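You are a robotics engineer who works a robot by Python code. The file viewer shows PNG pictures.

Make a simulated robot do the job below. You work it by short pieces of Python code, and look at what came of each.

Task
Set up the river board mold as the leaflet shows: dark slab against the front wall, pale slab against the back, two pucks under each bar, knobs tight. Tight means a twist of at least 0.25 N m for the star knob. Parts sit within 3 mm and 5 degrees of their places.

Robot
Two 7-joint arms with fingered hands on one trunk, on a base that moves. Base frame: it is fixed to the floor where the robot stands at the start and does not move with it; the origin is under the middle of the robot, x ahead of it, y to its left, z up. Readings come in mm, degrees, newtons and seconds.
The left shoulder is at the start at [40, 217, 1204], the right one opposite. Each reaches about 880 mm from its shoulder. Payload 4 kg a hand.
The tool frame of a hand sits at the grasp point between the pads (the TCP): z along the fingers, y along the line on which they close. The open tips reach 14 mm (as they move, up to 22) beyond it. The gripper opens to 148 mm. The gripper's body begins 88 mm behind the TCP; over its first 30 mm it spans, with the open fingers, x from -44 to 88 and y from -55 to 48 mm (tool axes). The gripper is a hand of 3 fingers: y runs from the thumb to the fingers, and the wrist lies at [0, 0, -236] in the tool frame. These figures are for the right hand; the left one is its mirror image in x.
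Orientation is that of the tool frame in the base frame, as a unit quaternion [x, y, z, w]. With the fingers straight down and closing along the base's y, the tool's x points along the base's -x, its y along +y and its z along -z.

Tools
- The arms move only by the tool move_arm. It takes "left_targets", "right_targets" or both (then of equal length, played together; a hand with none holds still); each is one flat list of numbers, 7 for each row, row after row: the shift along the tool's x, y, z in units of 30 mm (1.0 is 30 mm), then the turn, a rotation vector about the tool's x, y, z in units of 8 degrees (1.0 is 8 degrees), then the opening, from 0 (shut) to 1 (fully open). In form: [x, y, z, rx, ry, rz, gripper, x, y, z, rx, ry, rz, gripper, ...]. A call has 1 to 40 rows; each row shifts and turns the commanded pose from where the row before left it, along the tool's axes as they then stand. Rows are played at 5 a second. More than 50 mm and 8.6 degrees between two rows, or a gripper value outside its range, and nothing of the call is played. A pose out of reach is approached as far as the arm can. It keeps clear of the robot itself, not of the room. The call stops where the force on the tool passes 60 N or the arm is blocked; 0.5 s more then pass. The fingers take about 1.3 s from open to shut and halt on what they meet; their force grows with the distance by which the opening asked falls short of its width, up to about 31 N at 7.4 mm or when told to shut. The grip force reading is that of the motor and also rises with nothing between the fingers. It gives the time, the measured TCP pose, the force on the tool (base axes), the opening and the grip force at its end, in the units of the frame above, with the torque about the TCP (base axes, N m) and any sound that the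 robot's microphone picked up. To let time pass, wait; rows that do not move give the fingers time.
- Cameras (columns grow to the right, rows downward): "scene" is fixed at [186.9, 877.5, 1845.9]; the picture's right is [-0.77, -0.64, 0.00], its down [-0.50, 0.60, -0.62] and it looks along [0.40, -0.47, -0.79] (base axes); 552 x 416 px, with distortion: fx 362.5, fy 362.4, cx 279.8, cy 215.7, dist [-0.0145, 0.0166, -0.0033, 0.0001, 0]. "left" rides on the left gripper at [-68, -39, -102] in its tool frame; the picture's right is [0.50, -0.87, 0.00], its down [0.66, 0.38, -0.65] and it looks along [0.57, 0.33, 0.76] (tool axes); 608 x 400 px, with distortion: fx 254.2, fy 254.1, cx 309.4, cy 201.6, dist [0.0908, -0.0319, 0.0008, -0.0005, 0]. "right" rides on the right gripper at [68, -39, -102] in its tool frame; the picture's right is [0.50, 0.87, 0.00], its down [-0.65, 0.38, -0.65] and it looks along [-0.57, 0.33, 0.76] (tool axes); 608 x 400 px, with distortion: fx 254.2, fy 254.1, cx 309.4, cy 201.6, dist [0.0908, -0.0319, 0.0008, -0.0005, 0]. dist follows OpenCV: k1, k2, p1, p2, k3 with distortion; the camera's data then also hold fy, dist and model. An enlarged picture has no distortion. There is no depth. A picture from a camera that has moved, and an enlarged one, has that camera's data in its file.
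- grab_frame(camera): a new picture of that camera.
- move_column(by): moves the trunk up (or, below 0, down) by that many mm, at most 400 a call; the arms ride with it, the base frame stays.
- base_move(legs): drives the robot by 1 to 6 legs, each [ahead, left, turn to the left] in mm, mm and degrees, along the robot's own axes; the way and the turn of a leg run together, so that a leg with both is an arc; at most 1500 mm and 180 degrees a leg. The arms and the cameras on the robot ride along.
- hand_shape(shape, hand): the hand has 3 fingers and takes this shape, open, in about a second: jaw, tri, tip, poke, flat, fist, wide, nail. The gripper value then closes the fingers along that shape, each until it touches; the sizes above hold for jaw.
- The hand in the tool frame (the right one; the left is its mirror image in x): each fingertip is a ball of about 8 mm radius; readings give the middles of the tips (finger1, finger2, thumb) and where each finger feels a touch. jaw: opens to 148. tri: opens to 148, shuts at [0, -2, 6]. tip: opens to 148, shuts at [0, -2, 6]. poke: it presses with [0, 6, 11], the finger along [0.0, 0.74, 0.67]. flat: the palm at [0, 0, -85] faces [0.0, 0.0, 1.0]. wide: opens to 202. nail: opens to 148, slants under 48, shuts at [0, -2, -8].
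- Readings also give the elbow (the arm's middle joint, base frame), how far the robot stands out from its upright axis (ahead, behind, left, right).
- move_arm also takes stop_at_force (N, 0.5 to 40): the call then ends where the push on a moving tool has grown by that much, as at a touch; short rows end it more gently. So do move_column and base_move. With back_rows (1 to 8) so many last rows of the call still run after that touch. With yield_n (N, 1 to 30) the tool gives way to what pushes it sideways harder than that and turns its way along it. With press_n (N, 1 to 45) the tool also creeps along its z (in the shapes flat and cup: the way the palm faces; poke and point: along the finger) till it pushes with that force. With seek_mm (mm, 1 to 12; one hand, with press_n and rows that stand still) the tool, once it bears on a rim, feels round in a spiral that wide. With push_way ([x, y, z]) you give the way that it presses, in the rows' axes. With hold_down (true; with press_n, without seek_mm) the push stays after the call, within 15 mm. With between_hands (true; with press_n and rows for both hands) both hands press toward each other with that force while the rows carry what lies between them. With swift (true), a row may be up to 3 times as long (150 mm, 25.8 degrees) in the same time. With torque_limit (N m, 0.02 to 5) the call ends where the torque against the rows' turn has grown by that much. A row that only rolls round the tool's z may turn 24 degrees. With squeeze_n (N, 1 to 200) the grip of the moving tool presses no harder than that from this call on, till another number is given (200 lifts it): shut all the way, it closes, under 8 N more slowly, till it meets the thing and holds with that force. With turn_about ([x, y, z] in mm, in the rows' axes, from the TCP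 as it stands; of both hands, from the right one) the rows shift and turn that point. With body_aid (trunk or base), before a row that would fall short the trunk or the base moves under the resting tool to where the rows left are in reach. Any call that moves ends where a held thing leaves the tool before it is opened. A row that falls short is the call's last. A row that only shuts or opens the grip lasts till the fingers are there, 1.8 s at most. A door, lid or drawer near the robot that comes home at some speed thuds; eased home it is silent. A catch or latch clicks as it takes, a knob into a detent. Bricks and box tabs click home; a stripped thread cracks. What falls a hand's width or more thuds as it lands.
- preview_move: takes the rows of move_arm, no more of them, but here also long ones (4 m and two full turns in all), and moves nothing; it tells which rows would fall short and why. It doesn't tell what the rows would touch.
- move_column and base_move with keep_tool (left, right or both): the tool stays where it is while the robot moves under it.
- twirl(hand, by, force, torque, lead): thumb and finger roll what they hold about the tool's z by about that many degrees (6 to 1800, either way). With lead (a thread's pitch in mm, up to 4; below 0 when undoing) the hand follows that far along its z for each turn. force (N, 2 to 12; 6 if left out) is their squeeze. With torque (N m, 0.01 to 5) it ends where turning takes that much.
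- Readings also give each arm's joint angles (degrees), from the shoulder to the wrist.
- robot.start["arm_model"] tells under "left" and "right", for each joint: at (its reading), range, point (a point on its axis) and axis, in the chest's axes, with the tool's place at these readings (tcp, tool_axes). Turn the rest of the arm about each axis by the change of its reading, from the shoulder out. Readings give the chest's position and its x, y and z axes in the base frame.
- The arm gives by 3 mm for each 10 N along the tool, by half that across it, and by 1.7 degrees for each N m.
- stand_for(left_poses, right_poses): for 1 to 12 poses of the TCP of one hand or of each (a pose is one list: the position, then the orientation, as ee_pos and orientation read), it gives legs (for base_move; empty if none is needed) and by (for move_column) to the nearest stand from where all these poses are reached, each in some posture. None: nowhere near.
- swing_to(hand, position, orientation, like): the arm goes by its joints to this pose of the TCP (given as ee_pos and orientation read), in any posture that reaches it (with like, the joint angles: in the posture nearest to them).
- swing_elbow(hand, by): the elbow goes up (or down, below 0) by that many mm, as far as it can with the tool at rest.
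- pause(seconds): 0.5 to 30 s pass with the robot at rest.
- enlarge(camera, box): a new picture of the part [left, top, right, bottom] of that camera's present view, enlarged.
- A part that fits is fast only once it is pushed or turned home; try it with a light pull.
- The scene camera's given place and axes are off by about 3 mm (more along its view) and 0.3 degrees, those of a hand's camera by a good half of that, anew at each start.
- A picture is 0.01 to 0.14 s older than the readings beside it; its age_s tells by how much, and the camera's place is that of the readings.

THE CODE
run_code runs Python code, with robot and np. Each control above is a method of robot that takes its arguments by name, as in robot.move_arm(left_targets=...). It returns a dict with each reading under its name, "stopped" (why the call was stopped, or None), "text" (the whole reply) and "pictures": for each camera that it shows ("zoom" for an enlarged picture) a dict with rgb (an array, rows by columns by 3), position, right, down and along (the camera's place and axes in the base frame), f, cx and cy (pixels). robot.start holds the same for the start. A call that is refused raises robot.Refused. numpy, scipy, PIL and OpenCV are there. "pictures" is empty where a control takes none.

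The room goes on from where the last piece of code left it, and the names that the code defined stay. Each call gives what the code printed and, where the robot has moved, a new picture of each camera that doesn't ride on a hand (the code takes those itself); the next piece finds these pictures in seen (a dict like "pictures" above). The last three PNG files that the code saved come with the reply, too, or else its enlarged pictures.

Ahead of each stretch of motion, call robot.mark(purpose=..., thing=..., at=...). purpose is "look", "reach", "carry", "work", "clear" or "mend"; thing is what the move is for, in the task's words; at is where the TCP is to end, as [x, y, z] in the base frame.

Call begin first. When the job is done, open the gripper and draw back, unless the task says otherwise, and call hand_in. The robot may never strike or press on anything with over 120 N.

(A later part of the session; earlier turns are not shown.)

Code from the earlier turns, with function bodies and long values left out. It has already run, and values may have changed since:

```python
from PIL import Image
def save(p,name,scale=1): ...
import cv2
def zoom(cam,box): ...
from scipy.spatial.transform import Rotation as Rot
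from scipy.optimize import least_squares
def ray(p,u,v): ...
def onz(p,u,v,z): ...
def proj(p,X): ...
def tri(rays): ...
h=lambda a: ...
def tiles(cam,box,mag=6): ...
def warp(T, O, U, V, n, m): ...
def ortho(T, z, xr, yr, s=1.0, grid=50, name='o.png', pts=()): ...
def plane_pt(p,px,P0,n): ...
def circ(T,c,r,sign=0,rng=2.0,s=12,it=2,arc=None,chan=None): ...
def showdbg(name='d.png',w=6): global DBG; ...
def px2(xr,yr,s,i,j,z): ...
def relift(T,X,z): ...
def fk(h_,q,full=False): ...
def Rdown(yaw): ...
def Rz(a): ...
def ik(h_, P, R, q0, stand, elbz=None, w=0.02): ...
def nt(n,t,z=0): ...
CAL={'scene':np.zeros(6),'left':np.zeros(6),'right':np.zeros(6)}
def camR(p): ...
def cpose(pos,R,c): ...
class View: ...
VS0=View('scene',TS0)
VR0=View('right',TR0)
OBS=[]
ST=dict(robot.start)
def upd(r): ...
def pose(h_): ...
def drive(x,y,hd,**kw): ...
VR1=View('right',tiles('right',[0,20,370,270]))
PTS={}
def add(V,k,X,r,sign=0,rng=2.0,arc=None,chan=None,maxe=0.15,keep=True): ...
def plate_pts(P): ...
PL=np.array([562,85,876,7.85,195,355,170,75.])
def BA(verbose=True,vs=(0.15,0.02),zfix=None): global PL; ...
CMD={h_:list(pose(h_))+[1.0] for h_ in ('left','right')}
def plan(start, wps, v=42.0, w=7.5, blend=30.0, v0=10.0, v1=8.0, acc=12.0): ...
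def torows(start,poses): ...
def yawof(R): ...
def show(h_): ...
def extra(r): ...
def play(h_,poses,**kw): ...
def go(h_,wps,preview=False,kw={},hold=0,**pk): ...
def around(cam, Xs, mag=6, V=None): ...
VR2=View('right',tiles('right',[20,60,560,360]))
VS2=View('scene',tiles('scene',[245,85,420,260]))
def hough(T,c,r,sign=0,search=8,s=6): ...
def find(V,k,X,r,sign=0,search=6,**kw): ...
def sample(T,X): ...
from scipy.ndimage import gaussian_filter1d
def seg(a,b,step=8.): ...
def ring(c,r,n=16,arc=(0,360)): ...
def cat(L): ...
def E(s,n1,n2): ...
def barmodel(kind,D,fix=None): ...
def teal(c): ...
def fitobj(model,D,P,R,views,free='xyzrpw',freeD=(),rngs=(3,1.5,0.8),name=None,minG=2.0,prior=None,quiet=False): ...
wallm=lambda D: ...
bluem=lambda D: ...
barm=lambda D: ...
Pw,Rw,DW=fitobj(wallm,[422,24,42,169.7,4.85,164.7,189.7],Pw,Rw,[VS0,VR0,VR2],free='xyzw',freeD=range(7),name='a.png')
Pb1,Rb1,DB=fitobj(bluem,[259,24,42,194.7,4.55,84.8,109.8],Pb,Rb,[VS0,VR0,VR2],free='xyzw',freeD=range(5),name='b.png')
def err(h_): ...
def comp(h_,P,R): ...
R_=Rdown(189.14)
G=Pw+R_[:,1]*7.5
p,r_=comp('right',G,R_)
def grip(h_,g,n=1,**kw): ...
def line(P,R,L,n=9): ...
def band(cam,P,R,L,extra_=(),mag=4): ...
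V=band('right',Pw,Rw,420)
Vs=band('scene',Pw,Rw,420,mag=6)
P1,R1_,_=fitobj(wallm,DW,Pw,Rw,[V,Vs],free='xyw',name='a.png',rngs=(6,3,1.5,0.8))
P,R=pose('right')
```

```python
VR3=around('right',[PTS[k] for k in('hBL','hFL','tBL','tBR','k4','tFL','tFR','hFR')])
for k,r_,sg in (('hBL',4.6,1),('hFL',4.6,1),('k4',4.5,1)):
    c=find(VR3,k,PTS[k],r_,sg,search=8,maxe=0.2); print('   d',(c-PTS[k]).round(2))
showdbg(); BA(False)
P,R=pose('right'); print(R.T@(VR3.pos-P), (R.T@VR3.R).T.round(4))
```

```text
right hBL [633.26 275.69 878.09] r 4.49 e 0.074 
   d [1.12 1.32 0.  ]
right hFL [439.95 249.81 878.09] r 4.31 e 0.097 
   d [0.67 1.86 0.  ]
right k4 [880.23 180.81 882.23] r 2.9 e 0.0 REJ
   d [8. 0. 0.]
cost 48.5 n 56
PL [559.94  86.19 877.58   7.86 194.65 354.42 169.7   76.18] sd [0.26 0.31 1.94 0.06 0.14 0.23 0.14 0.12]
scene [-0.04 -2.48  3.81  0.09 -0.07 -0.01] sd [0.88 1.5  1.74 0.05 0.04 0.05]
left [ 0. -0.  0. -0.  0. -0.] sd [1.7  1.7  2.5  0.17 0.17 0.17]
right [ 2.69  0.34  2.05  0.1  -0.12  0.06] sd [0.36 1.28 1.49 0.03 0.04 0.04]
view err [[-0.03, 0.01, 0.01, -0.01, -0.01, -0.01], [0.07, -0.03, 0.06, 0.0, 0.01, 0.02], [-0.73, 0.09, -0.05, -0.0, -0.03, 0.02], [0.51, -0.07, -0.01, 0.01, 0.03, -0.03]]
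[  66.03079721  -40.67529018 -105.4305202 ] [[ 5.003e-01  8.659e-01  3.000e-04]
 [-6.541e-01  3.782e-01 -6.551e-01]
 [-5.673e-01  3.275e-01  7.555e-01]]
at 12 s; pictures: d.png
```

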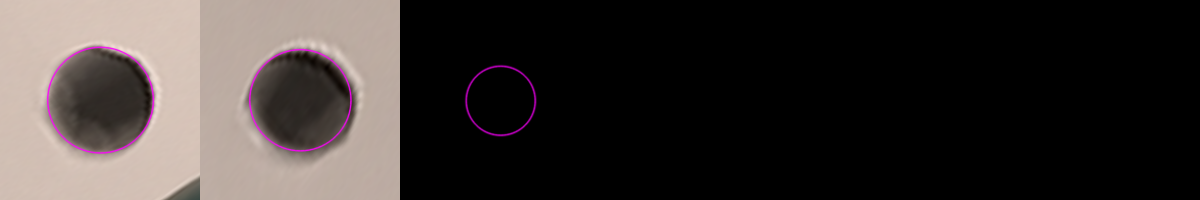

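```python
r=robot.grab_frame(camera='right'); print(r['text']); print(r.keys())
p=r['pictures']['right']; print(p['position'],VR3.pos,V.pos)
print('cmd',CMD['right'][0],CMD['right'][1].T@(VR3.pos-CMD['right'][0]),np.degrees(Rot.from_matrix(CMD['right'][1].T@VR3.R).as_rotvec()))
print('VR2 vs reading',Rdown(189.08).T@(VR2.pos-np.array([749.2,83.7,952.1])))
print('VR1 vs reading',Rot.from_quat([-0.383, 0.924, -0.002, -0.001]).as_matrix().T@(VR1.pos-np.array([351.9, 252.0, 1221.9])))
print('VR0 vs reading',Rot.from_quat([0.0, 1.0, -0.001, -0.001]).as_matrix().T@(VR0.pos-np.array([379.1, 55.6, 1222.7])))
for W in (VR0,VR1,VR2,VR3): print(W.pos,W.R.T.round(4).tolist())
print(ST['right_orientation'])
```

```text
taken
dict_keys(['stopped', 'text', 'taken', 'pictures'])
[ 797.3   21.  1000.9] [ 797.3   21.  1000.9] [ 797.3   21.  1000.9]
cmd [746.69813052  80.62480651 895.08476133] [  67.29349686  -39.97772839 -105.76340575] [-37.06052724 -21.37334111  57.55955537]
VR2 vs reading [  68.21329989  -39.02404027 -103.1       ]
VR1 vs reading [  64.78869032  -39.09368717 -104.0676666 ]
VR0 vs reading [  66.70719079  -38.10719079 -103.49078562]
[ 312.6   17.7 1326.4] [[-0.4994, 0.8664, -0.0004], [0.6564, 0.3787, 0.6525], [0.5654, 0.3256, -0.7578]]
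[ 333.8  179.  1326.3] [[-0.9661, 0.2582, -0.0025], [0.1942, 0.7326, 0.6523], [0.1703, 0.6297, -0.7579]]
[ 798.5   22.5 1055.2] [[-0.7755, -0.6313, -0.0042], [-0.4792, 0.5843, 0.6549], [-0.411, 0.5099, -0.7557]]
[ 797.3   21.  1000.9] [[-0.776, -0.6307, 0.0056], [-0.4741, 0.5892, 0.6543], [-0.4159, 0.5051, -0.7562]]
[0.761, -0.649, 0.0, 0.003]
at 12 s; pictures: none, as the robot has not moved
```

```python
View.err=np.zeros(6)
def _pose(s): return cpose(s.pos,s.R,CAL[s.cam]+s.err)
View.pose=_pose
def BA(verbose=True,vs=(0.8,0.12),zfix=None):
    global PL
    pk=plate_pts(PL).keys(); cnt={}
    for V,k,xy in OBS: cnt.setdefault(k,set()).add(tuple(V.pos.round()))
    free=[k for k in cnt if k not in pk and len(cnt[k])>1]
    for k in free: PTS[k]=tri([V.ray(xy) for V,kk,xy in OBS if kk==k])[0]
    use=[o for o in OBS if o[1] in pk or o[1] in free]
    hv=[];[hv.append(o[0]) for o in use if o[0].cam!='scene' and o[0] not in hv]
    cams=['scene','left','right']
    x0=np.concatenate([PL]+[CAL[c] for c in cams]+[V.err for V in hv]+[PTS[k] for k in free])
    def f(x,det=False):
        pp=plate_pts(x[:8]); cal={c:x[8+6*i:14+6*i] for i,c in enumerate(cams)}
        ve=x[26:26+6*len(hv)].reshape(-1,6); pp.update(zip(free,x[26+6*len(hv):].reshape(-1,3)))
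        out=[];cache={};D=[]
        for V,k,xy in use:
            if id(V) not in cache: cache[id(V)]=cpose(V.pos,V.R,cal[V.cam]+(ve[hv.index(V)] if V in hv else 0))
            pos,R=cache[id(V)]; c=R.T@(pp[k]-pos); e=(c[:2]/c[2]-xy)*c[2]
            out.append(e/(0.03+c[2]*(0.00006 if V.cam=='scene' else 0.0001))); D.append((V.cam,k,e.round(2)))
        if det: return D
        out+= [cal['scene']/np.array([3,3,5,.3,.3,.3]),cal['left']/np.array([1.7,1.7,2.5,.17,.17,.17]),cal['right']/np.array([1.7,1.7,2.5,.17,.17,.17]),(ve/np.array([vs[0]]*3+[vs[1]]*3)).ravel(),[(x[5]-355)/0.02]]
        if zfix: out.append([(x[2]-zfix[0])/zfix[1]])
        return np.concatenate(out)
    s=least_squares(f,x0,loss='soft_l1',f_scale=2.0,x_scale='jac'); x=s.x; PL=x[:8]
    for i,c in enumerate(cams): CAL[c]=x[8+6*i:14+6*i]
    for V,e in zip(hv,x[26:26+6*len(hv)].reshape(-1,6)): V.err=e
    PTS.update(zip(free,x[26+6*len(hv):].reshape(-1,3))); PTS.update(plate_pts(PL))
    sd=np.sqrt(np.diag(np.linalg.pinv(s.jac.T@s.jac)))
    print('cost',round(2*s.cost,1),'n',len(s.fun)-len(x)); print('PL',PL.round(2),'sd',sd[:8].round(2))
    for i,c in enumerate(cams): print(c,CAL[c].round(2),'sd',sd[8+6*i:14+6*i].round(2))
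    print('view err',[V.err.round(2).tolist() for V in hv])
    if verbose:
        for d in f(x,True):
            if np.abs(d[2]).max()>0.2: print(d)
        print({k:PTS[k].round(1).tolist() for k in free})
BA()
def sg(a,b,n):
    a=np.array(a,float);b=np.array(b,float); t=(np.arange(n)+0.5)/n; l=np.linalg.norm(b-a)
    return a+t[:,None]*(b-a),np.tile((b-a)/l,(n,1)),np.full(n,min(3,l/n/2))
def platem(D):
    a,b,g0,g1,g2,g3,hr=D[:7]; up=[0,0,1]; o=[]
    for s in (-1,1):
        o.append(E(sg([s*a,-b,0],[s*a,b,0],30),up,up)); o.append(E(sg([-a,s*b,0],[a,s*b,0],20),up,up))
        for g in (g0,g1): o.append(E(sg([-g,s*(g2+2),0],[-g,s*(g3-2),0],8),up,up))
        for g in (g2,g3): o.append(E(sg([-g0-2,s*g,0],[-g1+2,s*g,0],4),up,up))
        for e in (-1,1):
            o.append(E(ring([e*PL[4]/2,s*PL[5]/2,0],hr,12),up,up)); o.append(E(ring([e*PL[4]/2,s*PL[6]/2,PL[7]],3,12),up,up))
    return cat(o)
_,_,DP=fitobj(platem,[145,220,120,140,70,160,4.6],PL[:3],Rz(PL[3]),[VR0,VS2,VR1,VR2],free='',freeD=range(7),name='a.png',rngs=(3,1.5,0.6))
```

```text
cost 21.8 n 57
PL [560.44  85.33 877.62   7.97 195.04 355.   170.02  76.28] sd [0.71 0.68 1.91 0.11 0.08 0.02 0.07 0.07]
scene [ 1.05 -2.76  1.98  0.09 -0.12 -0.11] sd [1.42 1.42 1.59 0.03 0.07 0.09]
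left [ 0. -0.  0.  0.  0.  0.] sd [1.7  1.7  2.5  0.17 0.17 0.17]
right [ 1.95  0.05  1.07  0.1  -0.04 -0.03] sd [0.84 1.28 1.51 0.06 0.09 0.09]
view err [[-0.26, -0.0, 0.05, -0.06, -0.06, -0.04], [0.83, 0.54, 0.18, 0.08, -0.04, 0.04], [-0.63, -0.24, -0.06, -0.01, -0.0, 0.05], [0.5, -0.26, -0.06, 0.04, 0.07, -0.07]]
('scene', 'tBR', array([0.22, 0.  ]))
{'w1L': [740.5, 166.4, 903.6], 'b1L': [793.2, 178.5, 903.5], 'k1': [542.3, 521.2, 881.4], 'k2': [512.1, 620.3, 881.4], 'k3': [594.1, 664.6, 881.3], 'r2N': [675.0, 688.5, 877.2], 'pL': [658.3, 560.1, 880.7], 'p1': [396.9, 520.9, 935.5], 'p2': [391.4, 560.4, 935.4], 'p3': [385.9, 599.9, 935.5], 'p4': [380.3, 639.7, 935.3], 'k4': [873.3, 181.6, 881.7]}
fit P [560.44  85.33 877.62] zyx [7.97 0.   0.  ] D [144.88 219.85 120.   140.    70.   160.53   4.56] 
   sd [1.e-02 1.e-02 1.e+02 1.e+02 1.e+02 1.e+02 1.e-02] [('right', 192, 185, 0.29), ('scene', 189, 188, 0.26), ('right', 67, 66, 0.34), ('right', 85, 83, 0.3)]
at 12 s; pictures: none, as the robot has not moved
```

```python
def teal(c): return (c[...,1]>c[...,0]*1.12+4)&(c[...,1]>c[...,2]*0.85)&(c[...,2]>c[...,1]*0.68)
_,_,DP=fitobj(platem,DP,PL[:3],Rz(PL[3]),[VR0,VS2,VR1],free='',freeD=range(7),rngs=(3,1.5,0.6))
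def edges(V,M,P,R,rng,minG=2.0):
    X,Tg,hl,N1,N2=M[:5]; T=V.T; c=T[0]['position']; Xw=X@R.T+P; Tw=Tg@R.T; v=Xw-c; dist=np.linalg.norm(v,axis=1); v/=dist[:,None]
    vis=((N1@R.T*v).sum(1)<-0.03)|((N2@R.T*v).sum(1)<-0.03)
    m=np.cross(Tw,v); m/=np.linalg.norm(m,axis=1)[:,None]
    off=M[5] if len(M)>5 else np.zeros(len(X)); Xw=Xw+off[:,None]*m
    ss=np.arange(-rng-1,rng+1,0.05); al=np.linspace(-1,1,7)
    S=Xw[:,None,None]+ss[None,None,:,None]*m[:,None,None]+(al[None,:]*hl[:,None])[:,:,None,None]*Tw[:,None,None]
    col=sample(T,S); ok=vis&~np.isnan(col).any((1,2,3)); col=np.nan_to_num(col); ok&=teal(col).mean((1,2))<0.1
    col=np.sqrt(np.maximum(col.mean(1),0))*16
    G=np.linalg.norm(gaussian_filter1d(col,5 if V.cam=='scene' else 2.5,axis=1,order=1),axis=-1)/0.05
    j=(G*(np.abs(ss)<=rng)*np.exp(-0.5*(ss/(1.2*rng))**2)).argmax(1); ar=np.arange(len(j))
    for _ in range(6): j=np.clip(j+(G[ar,np.minimum(j+1,len(ss)-1)]>G[ar,j])-1*(G[ar,np.maximum(j-1,0)]>G[ar,j]),0,len(ss)-1)
    ok&=(G[ar,j]>minG*3)&(np.abs(ss[j])<rng)
    return np.where(ok)[0],Xw[ok],(Xw+ss[j][:,None]*m)[ok],m[ok],dist[ok]
def overlay(V,pts,name):
    p=V.full; pos,R=V.pose(); q=dict(p,position=pos,right=R[:,0],down=R[:,1],along=R[:,2])
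    im=cv2.resize(np.ascontiguousarray(p['rgb']).astype(np.uint8),None,fx=2,fy=2,interpolation=cv2.INTER_CUBIC)
    for Y,col in pts:
        if len(Y):
            for u_,v_ in proj(q,Y): cv2.circle(im,(int((u_*2+.5)*16),int((v_*2+.5)*16)),26,col,-1,cv2.LINE_AA,4)
    Image.fromarray(im).save(name)
STATIC={}
def resect(V,name=None,rngs=(3.5,2,1,0.6),sig=(1.0,0.15),use=None):
    objs=[(platem(DP),PL[:3],Rz(PL[3]))]+[v for k,v in STATIC.items() if use is None or k in use]
    for rng in rngs:
        _,Xw,Y,m,dist=cat([edges(V,M,P,R,rng) for M,P,R in objs]); pos,R=V.pose(); Yc=(Y-pos)@R; mc=m@R
        def f(x):
            p,r=cpose(V.pos,V.R,CAL[V.cam]+x)
            return np.concatenate([(((Xw-p)@r-Yc)*mc).sum(1)/(0.05+dist*0.0002),x/np.array([sig[0]]*3+[sig[1]]*3)*2])
        s=least_squares(f,V.err,loss='cauchy',f_scale=max(1.5,rng*2.5)); V.err=s.x
    e=s.fun[:-6]; sd=2*np.sqrt(np.diag(np.linalg.inv(s.jac.T@s.jac)))
    print('resect',V.cam,V.err.round(2),'sd',sd.round(2),len(e),int((abs(e)<2).sum()),round(float(np.median(abs(e))),2))
    if name: overlay(V,[(Y[abs(e)<2],(0,255,0)),(Y[abs(e)>=2],(255,0,0))],name)
def hand(cam,box=None,mag=3):
    V=View(cam,tiles(cam,box or [0,0,608,400],mag)); V.full=robot.grab_frame(camera=cam)['pictures'][cam]; V.cmd=[CMD[cam][0].copy(),CMD[cam][1].copy()]; V.read=pose(cam); HV.append(V); return V
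HV=[]
VR4=hand('right'); resect(VR4,'r.png')
P1,R1_,_=fitobj(wallm,DW,P1,R1_,[VR4,Vs],free='xyzrpw',name='a.png',rngs=(2,1,0.6),prior=[3,3,3,1,1,1])
```

```text
fit P [560.44  85.33 877.62] zyx [7.97 0.   0.  ] D [144.89 219.84 119.96 139.93  70.08 160.04   4.56] 
   sd [0.02 0.02 0.03 0.03 0.05 0.04 0.02] [('right', 240, 233, 0.29), ('scene', 189, 188, 0.48), ('right', 74, 73, 0.32)]
resect right [ 1.   -0.41  0.48 -0.03 -0.02 -0.07] sd [0.4  0.41 0.51 0.05 0.06 0.03] 60 54 0.43
fit P [756.82  81.19 903.57] zyx [9.916e+01 4.000e-02 8.000e-02] D [418.86  24.84  43.12 169.73   4.78 163.96 190.49] 
   sd [0.06 0.02 0.04 0.05 0.02 0.01] [('right', 101, 78, 0.73), ('scene', 131, 125, 0.73)]
at 12 s; pictures: r.png, a.png
```

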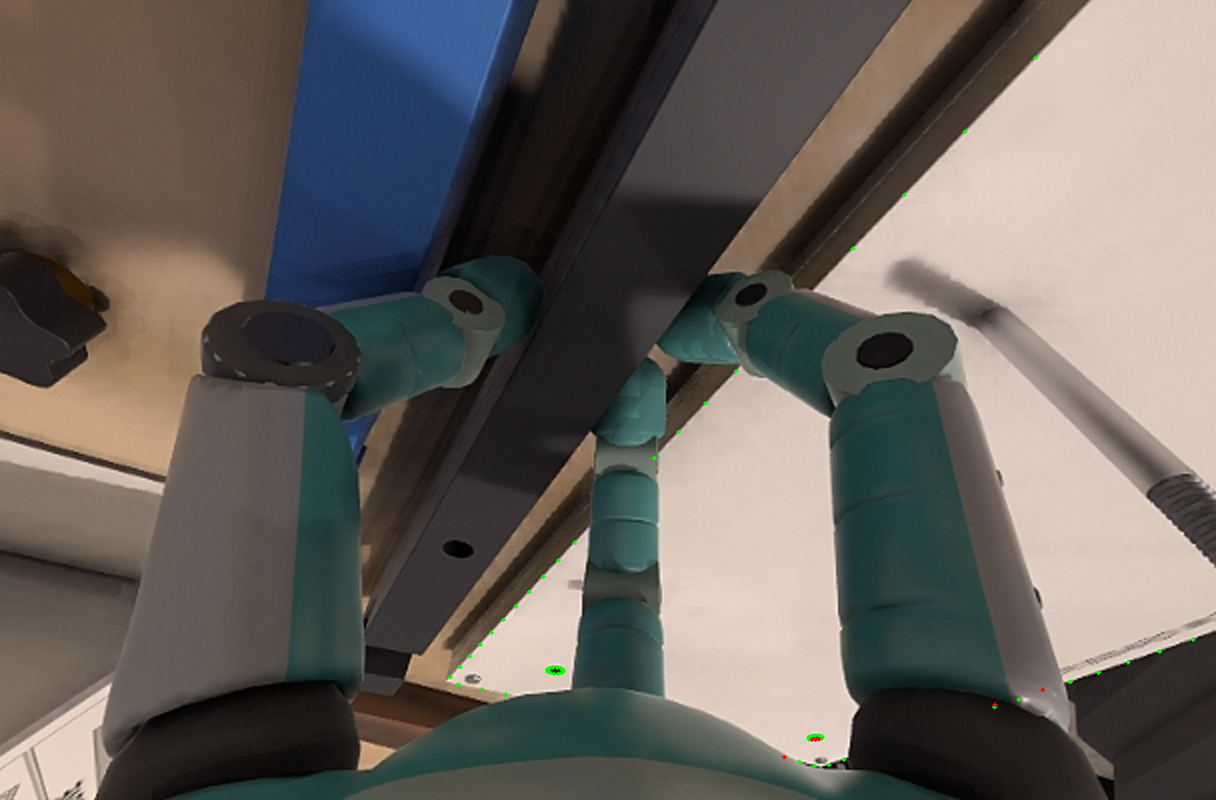

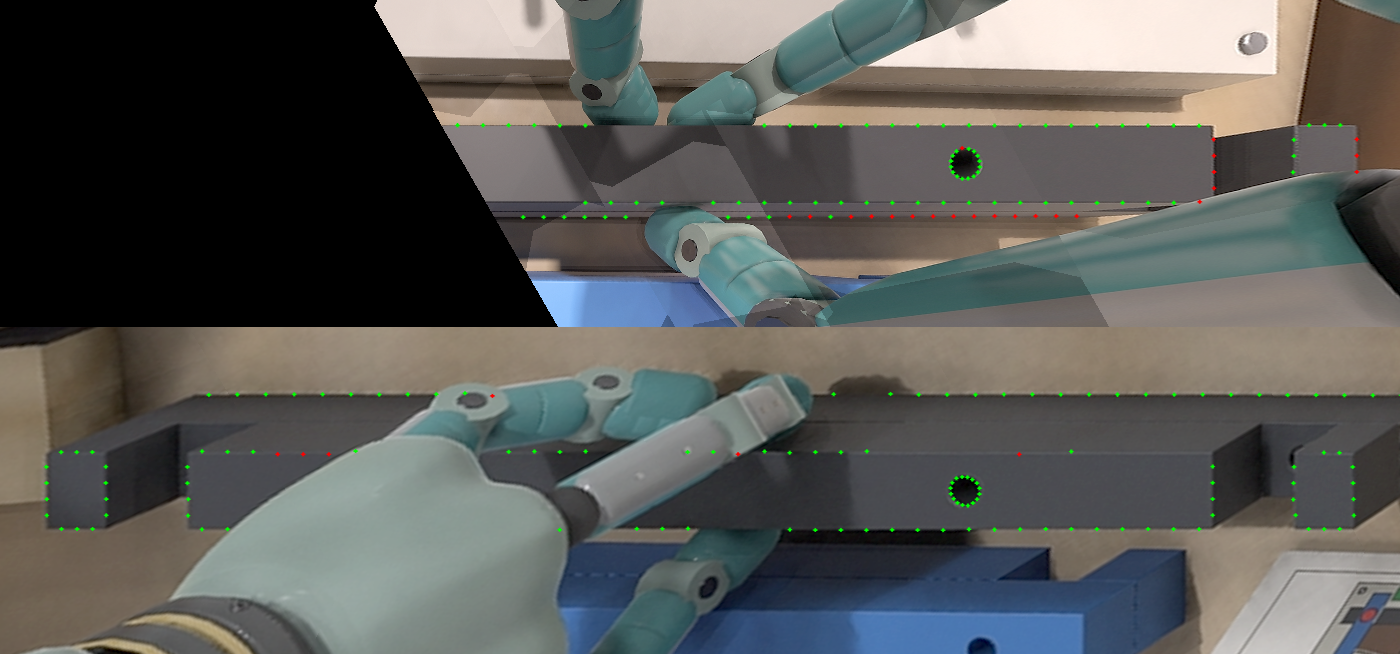

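```python
_,_,DW=fitobj(wallm,DW,Pw,Rw,[VS0,VR0,VR2],free='xyzw',freeD=range(7),rngs=(2,1,.6))
Pb1,Rb1,DB=fitobj(bluem,DB,Pb1,Rb1,[VS0,VR0,VR2],free='xyzw',freeD=range(5),rngs=(2,1,.6))
REL={}
def setrel(h_,P,R): Pc,Rc=CMD[h_][:2]; REL[h_]=(Rc.T@(P-Pc),Rc.T@R); print('rel',REL[h_][0].round(2))
def held(h_): Pc,Rc=CMD[h_][:2]; return Pc+Rc@REL[h_][0],Rc@REL[h_][1]
def hfor(h_,P,R): Rc=R@REL[h_][1].T; return np.array(P,float)-Rc@REL[h_][0],Rc
def pl(a,b,z=0): return PL[:3]+Rz(PL[3])@np.array([a,b,z],float)
def inpl(P,R=None,R0=None):
    q=Rz(PL[3]).T@(np.array(P)-PL[:3])
    return q.round(2) if R is None else (q.round(2),Rot.from_matrix(Rz(PL[3]).T@R).as_euler('ZYX',degrees=True).round(2))
setrel('right',P1,R1_)
RW=Rz(PL[3]+90); Pt,Rt=hfor('right',pl(97.5,0,76.3+43+7),RW); P0=CMD['right'][0]
robot.mark(purpose='carry',thing='long wall',at=hfor('right',pl(97.5,0,43),RW)[0].tolist())
go('right',[(P0+[0,0,118],None,0),(Pt+[0,0,10],Rt,0),(Pt,Rt,0)],v=22,v0=4,acc=6,v1=4,blend=22,hold=1)
def lookheld(h_,model,D,L,name='a.png',rngs=(5,2.5,1.2,0.6),prior=[4,4,4,3,3,3],rname=None,scene=True):
    P,R=held(h_); V=hand(h_); resect(V,rname); vs=[V]+([band('scene',P,R,L,mag=6)] if scene else [])
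    P,R,_=fitobj(model,D,P,R,vs,name=name,rngs=rngs,prior=prior); setrel(h_,P,R); print('in plate frame',inpl(P,R)); return P,R,vs
P1,R1_,vs=lookheld('right',wallm,DW,420,rname='r.png')
```

```text
fit P [754.33  82.52 903.51] zyx [99.34  0.    0.  ] D [419.7   24.87  43.14 170.05   4.77 164.3  190.86] 
   sd [0.02 0.01 0.02 0.01 0.09 0.02 0.03 0.07 0.03 0.04 0.07] [('scene', 174, 171, 0.52), ('right', 192, 185, 0.56), ('right', 106, 92, 0.41)]
fit P [807.66  82.08 903.47] zyx [98.5  0.   0. ] D [259.91  24.9   42.83 194.98   4.45  84.8  109.8 ] 
   sd [0.03 0.03 0.03 0.01 0.1  0.03 0.1  0.07 0.03] [('scene', 150, 149, 0.44), ('right', 113, 110, 0.34), ('right', 29, 26, 0.78)]
rel [  1.1  -10.05  -8.52]
right t 15.1 P [648.6  97.3 997.9] yaw 188.19 zdir [-0.08 -0.09] err [ 1.7 -1.2  2.5] F [-0.6, 0.1, -3.8] M [-0.02, 0.05, 0.01] open 27.4 grip 30.7 
   tips [[8.9, 8.0, 1.3], [-1.0, 6.9, 3.9], [-0.3, -27.4, 5.3]] q [105.6, 49.1, -106.2, 106.5, -112.2, 99.9, 61.4] elb [664.9, -184.2, 1265.1] stopped None
   | right_touch: [-, [1.0, 3.9, 5.2], [0.4, -23.5, 4.9]] | right joints allow a turn about the tool's z of: [140.0, -230.0]
resect right [ 0.02 -0.21  0.2  -0.13 -0.11  0.06] sd [0.37 0.27 0.18 0.04 0.06 0.02] 87 85 0.6
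fit P [ 659.04   99.11 1005.97] zyx [1.0116e+02 1.0000e-01 1.1500e+00] D [419.7   24.87  43.14 170.05   4.77 164.3  190.86] 
   sd [0.05 0.02 0.04 0.04 0.02 0.01] [('right', 107, 98, 0.53), ('scene', 109, 105, 0.6)]
rel [  1.13 -12.12 -10.57]
in plate frame (array([ 9.9560e+01, -3.0000e-02,  1.2835e+02]), array([93.19,  0.1 ,  1.15]))
at 15 s; pictures: scene, r.png, a.png
```

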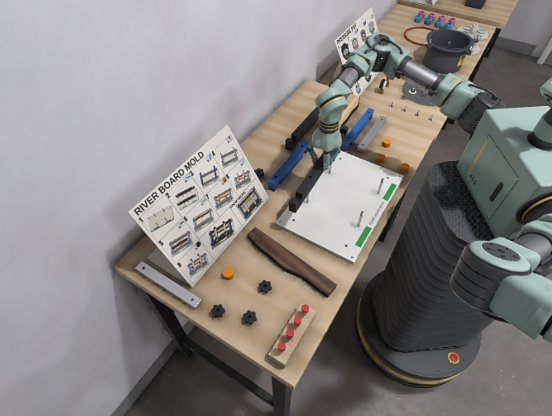

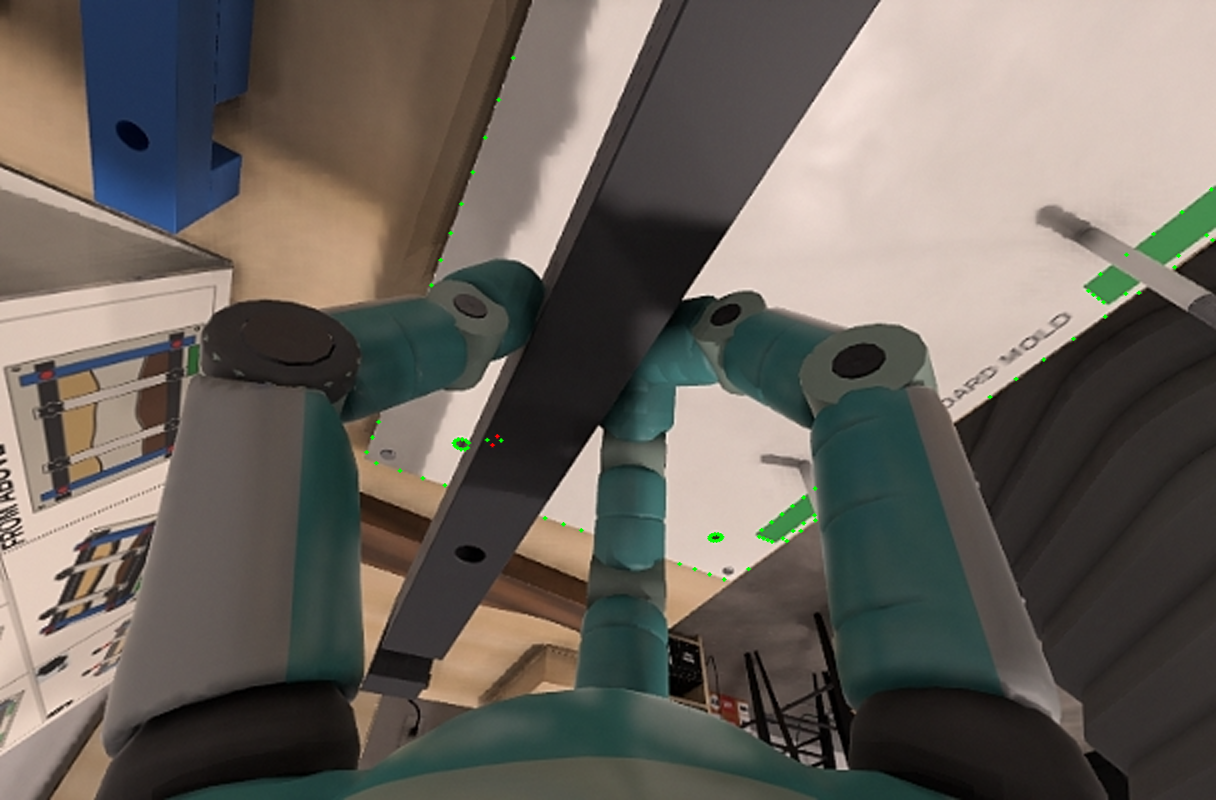

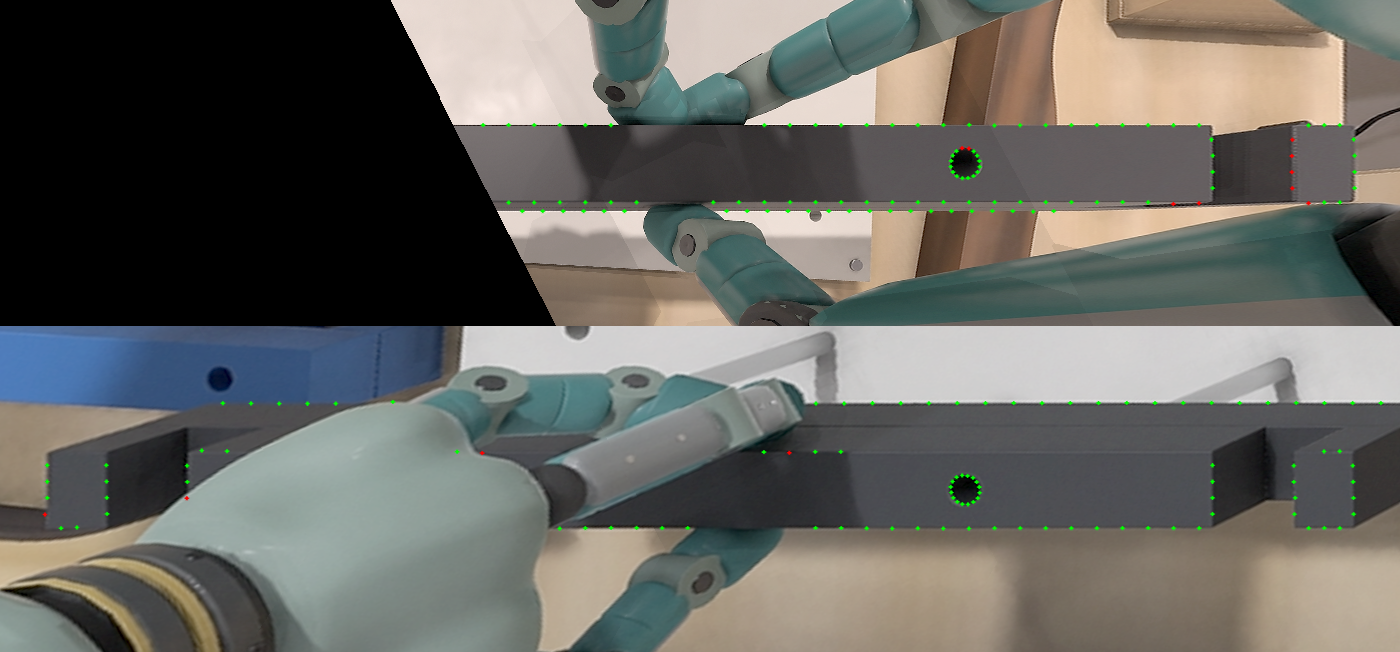

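```python
np.set_printoptions(suppress=True,linewidth=170)
Pt,Rt=hfor('right',pl(97.5,0,76.3+43+3),RW)
go('right',[(Pt,Rt,0)],v=4,w=1.2,v0=3,v1=2,acc=2,hold=1)
P1,R1_,vs=lookheld('right',wallm,DW,420,rngs=(3,1.2,0.6))
```

```text
right t 16.2 P [646.9  97.7 991.4] yaw 184.78 zdir [0.96 0.36] err [ 1.9 -1.3  2.3] F [0.0, -0.1, -3.8] M [0.01, 0.03, 0.01] open 26.9 grip 31.0 
   tips [[8.9, 8.0, 1.3], [-1.0, 6.9, 3.9], [-0.3, -27.4, 5.3]] q [104.7, 49.4, -105.8, 108.2, -114.0, 99.1, 66.8] elb [669.0, -183.2, 1261.6] stopped None
   | right_touch: [-, [1.6, 4.3, 5.0], [0.1, -22.3, 5.6]] | right joints allow a turn about the tool's z of: [110.0, -240.0]
resect right [-0.44  0.09  0.4  -0.02  0.11 -0.13] sd [0.32 0.23 0.18 0.04 0.05 0.02] 78 68 0.57
fit P [656.58  98.73 999.76] zyx [97.31 -0.04 -0.05] D [419.7   24.87  43.14 170.05   4.77 164.3  190.86] 
   sd [0.05 0.02 0.04 0.05 0.02 0.01] [('right', 100, 92, 0.61), ('scene', 128, 108, 1.02)]
rel [  1.21 -11.69 -10.42]
in plate frame (array([ 97.07,  -0.05, 122.14]), array([89.34, -0.04, -0.05]))
at 16 s; pictures: scene, a.png
```

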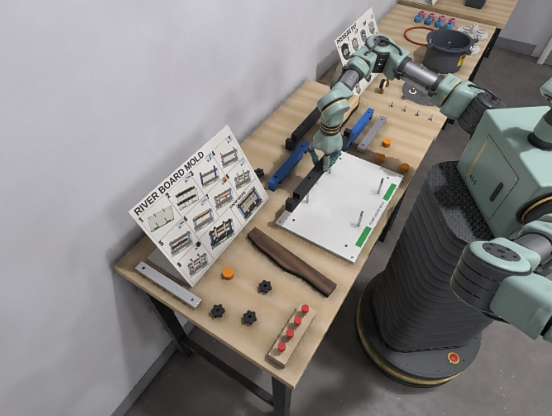

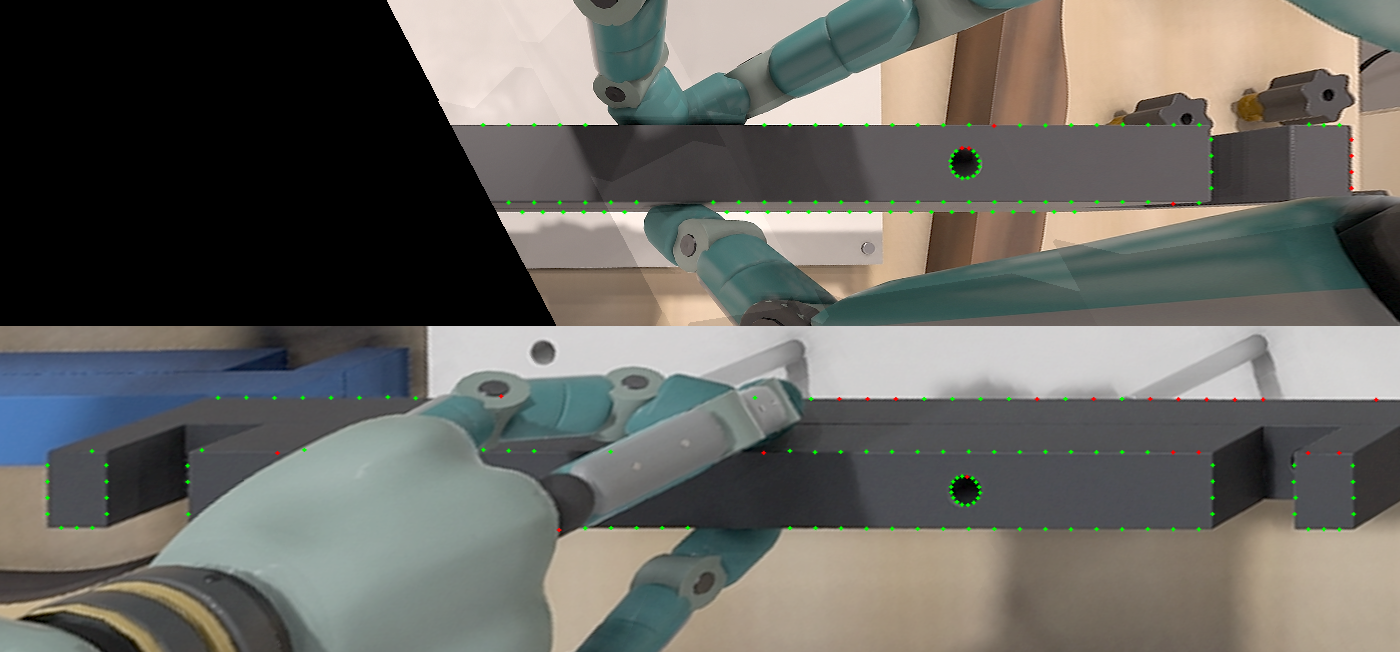

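```python
Pa,Rt=hfor('right',pl(97.5,0,76.3+43+1.5),RW); Pb_,_=hfor('right',pl(97.5,0,43-1.5),RW)
poses=[[Pa,Rt,0],[Pa,Rt,0]]+plan([Pa,Rt,0],[(Pb_,Rt,0)],v=5,v0=2,acc=1,v1=2)
r=play('right',poses,stop_at_force=8)
print(inpl(*held('right')))
save(zoom('scene',[262,125,360,235]),'s.png',2)
```

```text
right t 18.8 P [647.1  96.  965.2] yaw 185.35 zdir [0.79 0.36] err [0. 0. 0.] F [-2.0, -2.7, -0.6] M [0.05, 0.12, 0.03] open 27.2 grip 31.1 
   tips [[8.0, 8.6, 1.8], [-1.0, 6.9, 3.9], [-0.3, -27.4, 5.3]] q [101.3, 49.6, -106.0, 108.0, -115.5, 96.5, 67.6] elb [670.1, -181.2, 1247.0] stopped stopped in row 11 (right hand): the force on the tool changed by as much as was asked; the commanded pose now lies on the row's line, as far along as the tool got
   | right_touch: [-, [-0.2, 4.5, 6.3], [0.5, -22.7, 4.6]] | right joints allow a turn about the tool's z of: [140.0, -240.0] | stopped in row 11 (right hand): the force on the tool changed by as much as was asked; the commanded pose now lies on the row's line, as far along as the tool got
(array([98.77, -3.23, 98.16]), array([89.76, -0.28,  0.16]))
at 19 s; pictures: scene, s.png
```

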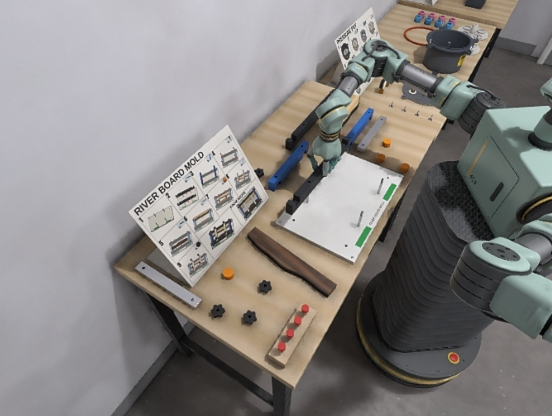

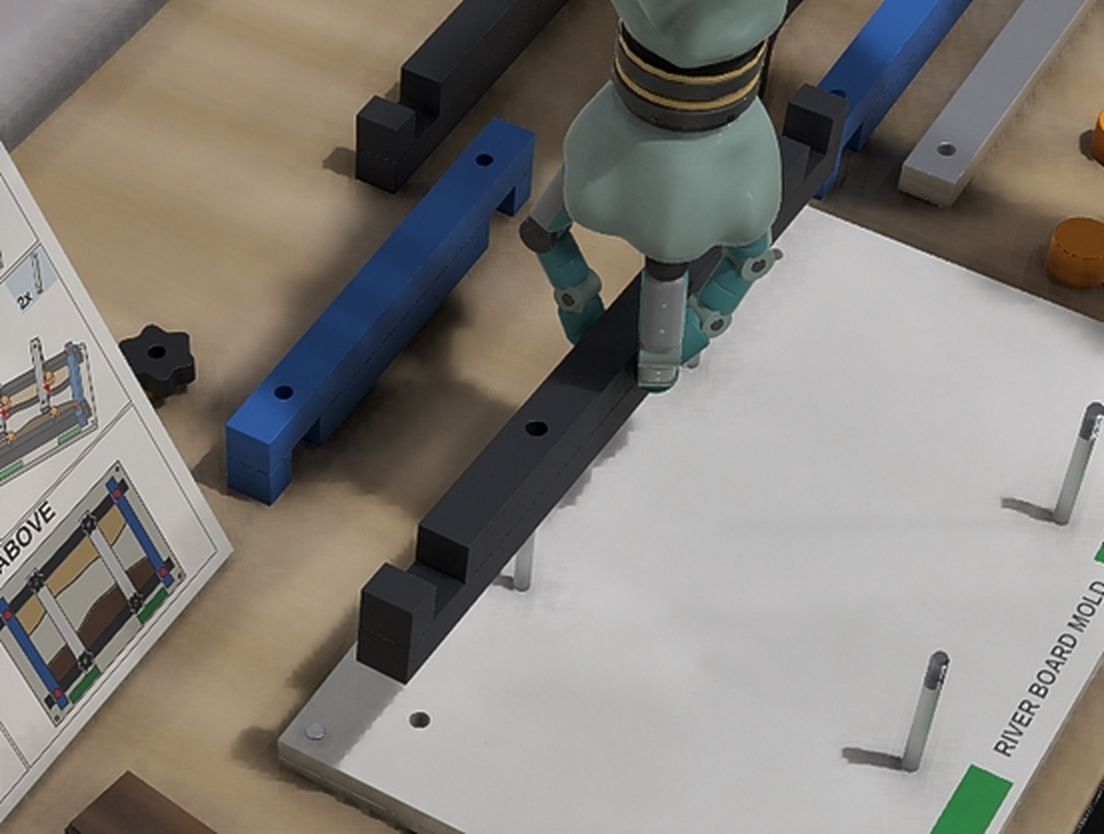

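```python
import re
BIAS={'right':np.array([0,0,0.]),'left':np.array([0,0,0.])}
def play(h_,poses,**kw):
    for i in range(0,len(poses),40):
        ch=poses[i:i+40]; start=CMD[h_]
        r=upd(robot.move_arm(**{h_+'_targets':torows(start,ch)},**kw))
        CMD[h_]=list(ch[-1])
        if r['stopped']:
            P,R=pose(h_); L=[start]+ch; best=None
            for a,b in zip(L,L[1:]):
                d=b[0]-a[0]; t=np.clip((P-a[0])@d/max(d@d,1e-9),0,1); q=a[0]+t*d; e=np.linalg.norm(q-P)+np.degrees(Rot.from_matrix(R.T@b[1]).magnitude())*0.5
                if best is None or e<best[0]: best=(e,q,a[1]@Rot.from_rotvec(t*Rot.from_matrix(a[1].T@b[1]).as_rotvec()).as_matrix(),b[2])
            CMD[h_]=list(best[1:]); break
        if 'press_n' in kw:
            z=CMD[h_][1][:,2]; CMD[h_][0]=CMD[h_][0]+z*((pose(h_)[0]-CMD[h_][0])@z)
    show(h_); extra(r); return r
CMD['right']=[np.array([Pa[0],Pa[1],965.2]),Rt,0]
P1,R1_,vs=lookheld('right',wallm,DW,420,rngs=(4,2,1.2,0.6))
```

```text
resect right [-0.69  0.97  0.65 -0.05 -0.1   0.01] sd [0.29 0.23 0.17 0.04 0.05 0.02] 74 66 0.39
fit P [657.4  101.39 977.83] zyx [98.01  0.5  -0.13] D [419.7   24.87  43.14 170.05   4.77 164.3  190.86] 
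   sd [0.12 0.04 0.06 0.06 0.03 0.02] [('right', 76, 59, 0.96), ('scene', 42, 33, 1.22)]
rel [ -1.28 -12.38 -12.41]
in plate frame (array([ 98.26,   2.46, 100.21]), array([90.04,  0.5 , -0.13]))
at 19 s; pictures: a.png
```

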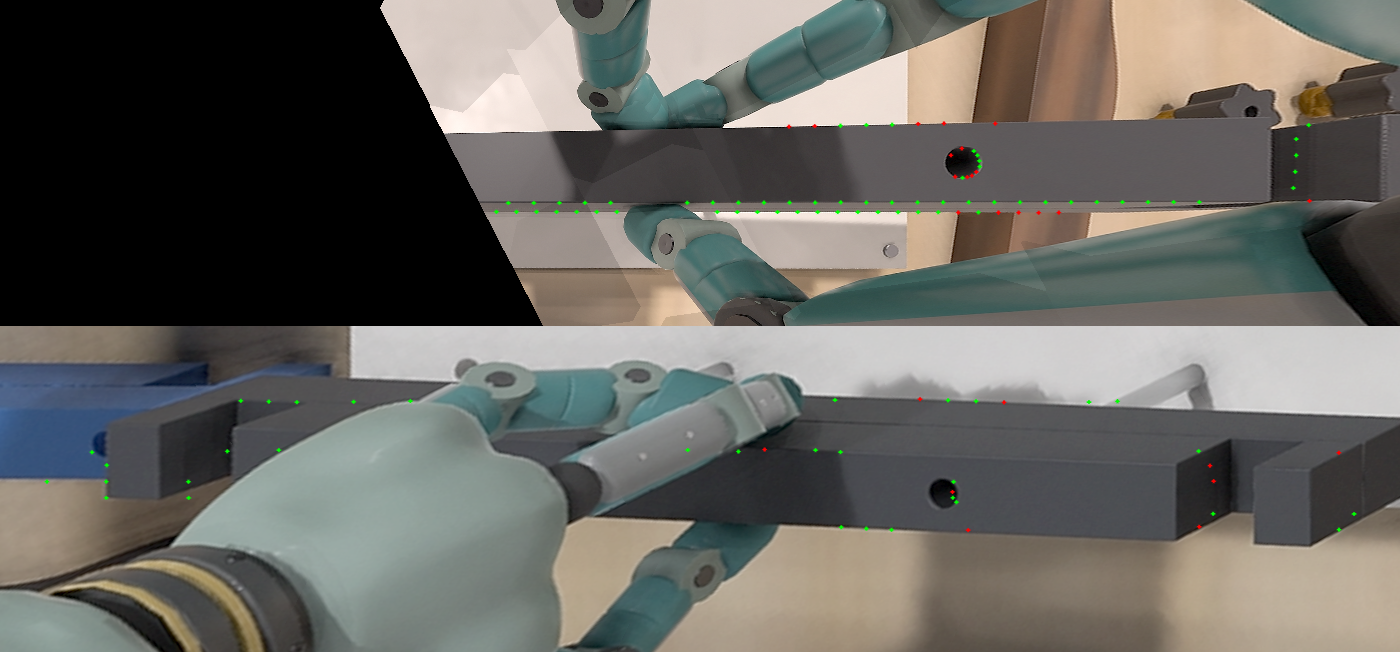

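```python
def Rv(x,y,z): return Rot.from_rotvec(np.radians([x,y,z])).as_matrix()
def score(M,P,R,views,rng=1.0):
    n=0
    for V in views:
        i,Xw,Y,m,d=edges(V,M,P,R,rng); n+=np.exp(-0.5*(((Y-Xw)*m).sum(1)/0.5)**2).sum()
    return n
def multi(model,D,P,R,views,pitches=(-8,-6,-4,-2,0,2,4,6,8),yaws=(0,),name='a.png',piv=(0,0,-12)):
    res=[]
    for a in pitches:
      for y in yaws:
        R2=R@Rv(0,a,y); P2=P+R@np.array(piv)-R2@np.array(piv)
        p,r,_=fitobj(model,D,P2,R2,views,rngs=(5,2.5,1.2),prior=[4,4,4,2,2,2],quiet=True); res.append((score(model(D),p,r,views),a,p,r))
    res.sort(key=lambda x:-x[0]); print([(round(x[0]),x[1]) for x in res])
    p,r,_=fitobj(model,D,res[0][2],res[0][3],views,rngs=(1.2,0.6),prior=[4,4,4,2,2,2],name=name); print('in plate frame',inpl(p,r)); return p,r
P1,R1_=multi(wallm,DW,pl(97.5,0,99),RW,vs,pitches=(-7,-5.5,-4,-2.5))
for s in (1,-1): print('bottom hole',inpl(P1+R1_@np.array([85*s,0,-43])))
```

```text
[(215, -2.5), (215, -5.5), (215, -4), (158, -7)]
fit P [657.76  96.63 973.77] zyx [97.63 -3.87 -0.07] D [419.7   24.87  43.14 170.05   4.77 164.3  190.86] 
   sd [0.05 0.02 0.04 0.04 0.02 0.01] [('right', 106, 99, 0.42), ('scene', 113, 110, 0.58)]
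in plate frame (array([97.95, -2.3 , 96.16]), array([89.66, -3.87, -0.07]))
bottom hole [98.52 85.4  58.99]
bottom hole [ 97.52 -84.21  47.52]
at 19 s; pictures: a.png
```

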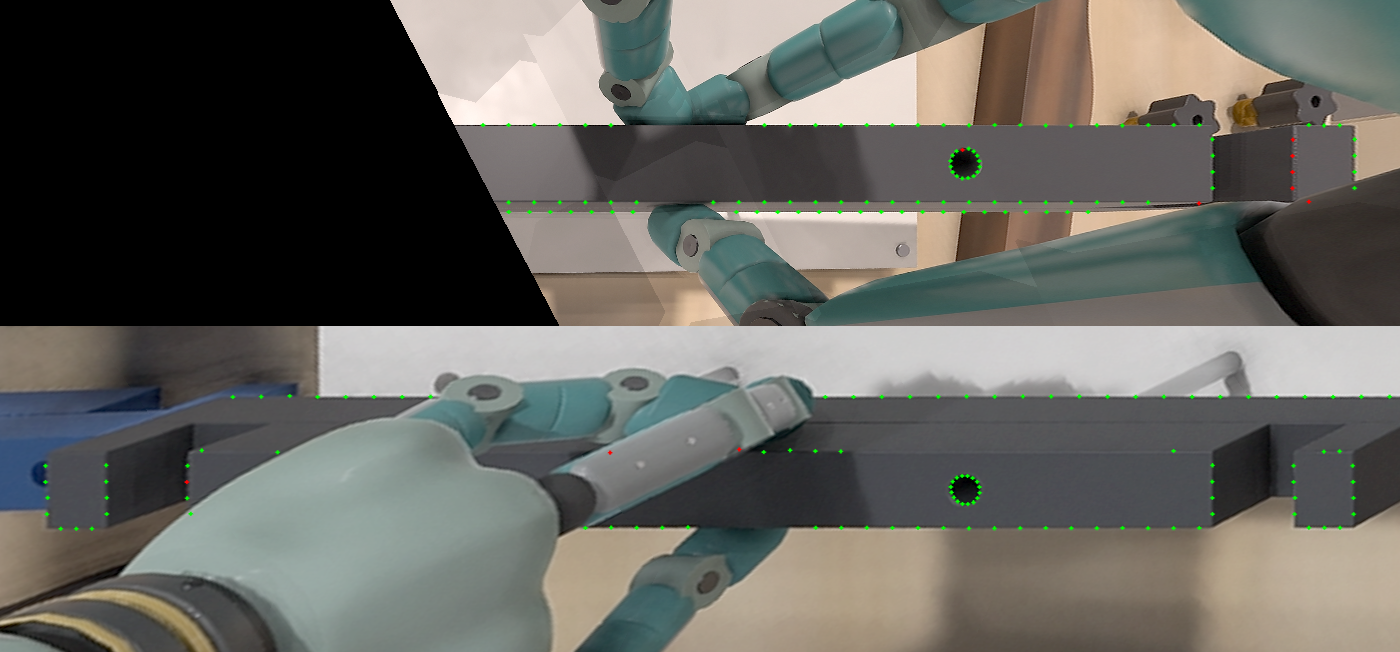

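```python
Pc,Rc=CMD['right'][:2]; ea,eb=Rz(PL[3])[:,0],Rz(PL[3])[:,1]; ez=np.array([0,0,1.])
Pa=Pc-0.9*ea; Ra=Rz(0.4)@Rc
Rb_=Rot.from_rotvec(np.radians(2.0)*RW[:,1]).as_matrix()@Ra
zend=Pb_[2]
poses=[[Pa,Ra,0],[Pa,Ra,0],[Pa-2*ez,Rot.from_rotvec(np.radians(1.0)*RW[:,1]).as_matrix()@Ra,0],[Pa-5*ez,Rb_,0]]+plan([Pa-5*ez,Rb_,0],[(np.array([Pa[0],Pa[1],zend]),Rb_,0)],v=5,v0=3,acc=1,v1=2)
r=play('right',poses,stop_at_force=12)
print(CMD['right'][0],zend)
save(zoom('scene',[262,125,360,235]),'s.png',2)
```

```text
right t 20.5 P [647.4  96.4 965.6] yaw 185.53 zdir [ 1.6  -1.14] err [ 2.  -2.5  0.4] F [-0.9, -3.1, -1.8] M [0.06, 0.06, 0.07] open 27.3 grip 31.1 
   tips [[7.7, 8.4, 1.0], [-1.8, 6.8, 3.9], [-0.3, -27.4, 5.3]] q [101.8, 48.5, -106.7, 107.9, -116.2, 97.9, 67.6] elb [668.7, -178.6, 1253.4] stopped stopped in row 6 (right hand): the force on the tool changed by as much as was asked; the commanded pose now lies on the row's line, as far along as the tool got
   | right_touch: [-, [-0.1, 4.3, 5.5], [0.4, -22.9, 5.4]] | right joints allow a turn about the tool's z of: [140.0, -240.0] | stopped in row 6 (right hand): the force on the tool changed by as much as was asked; the commanded pose now lies on the row's line, as far along as the tool got
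[645.42499611  98.93054335 965.2       ] 908.49579467467
at 21 s; pictures: scene, s.png
```

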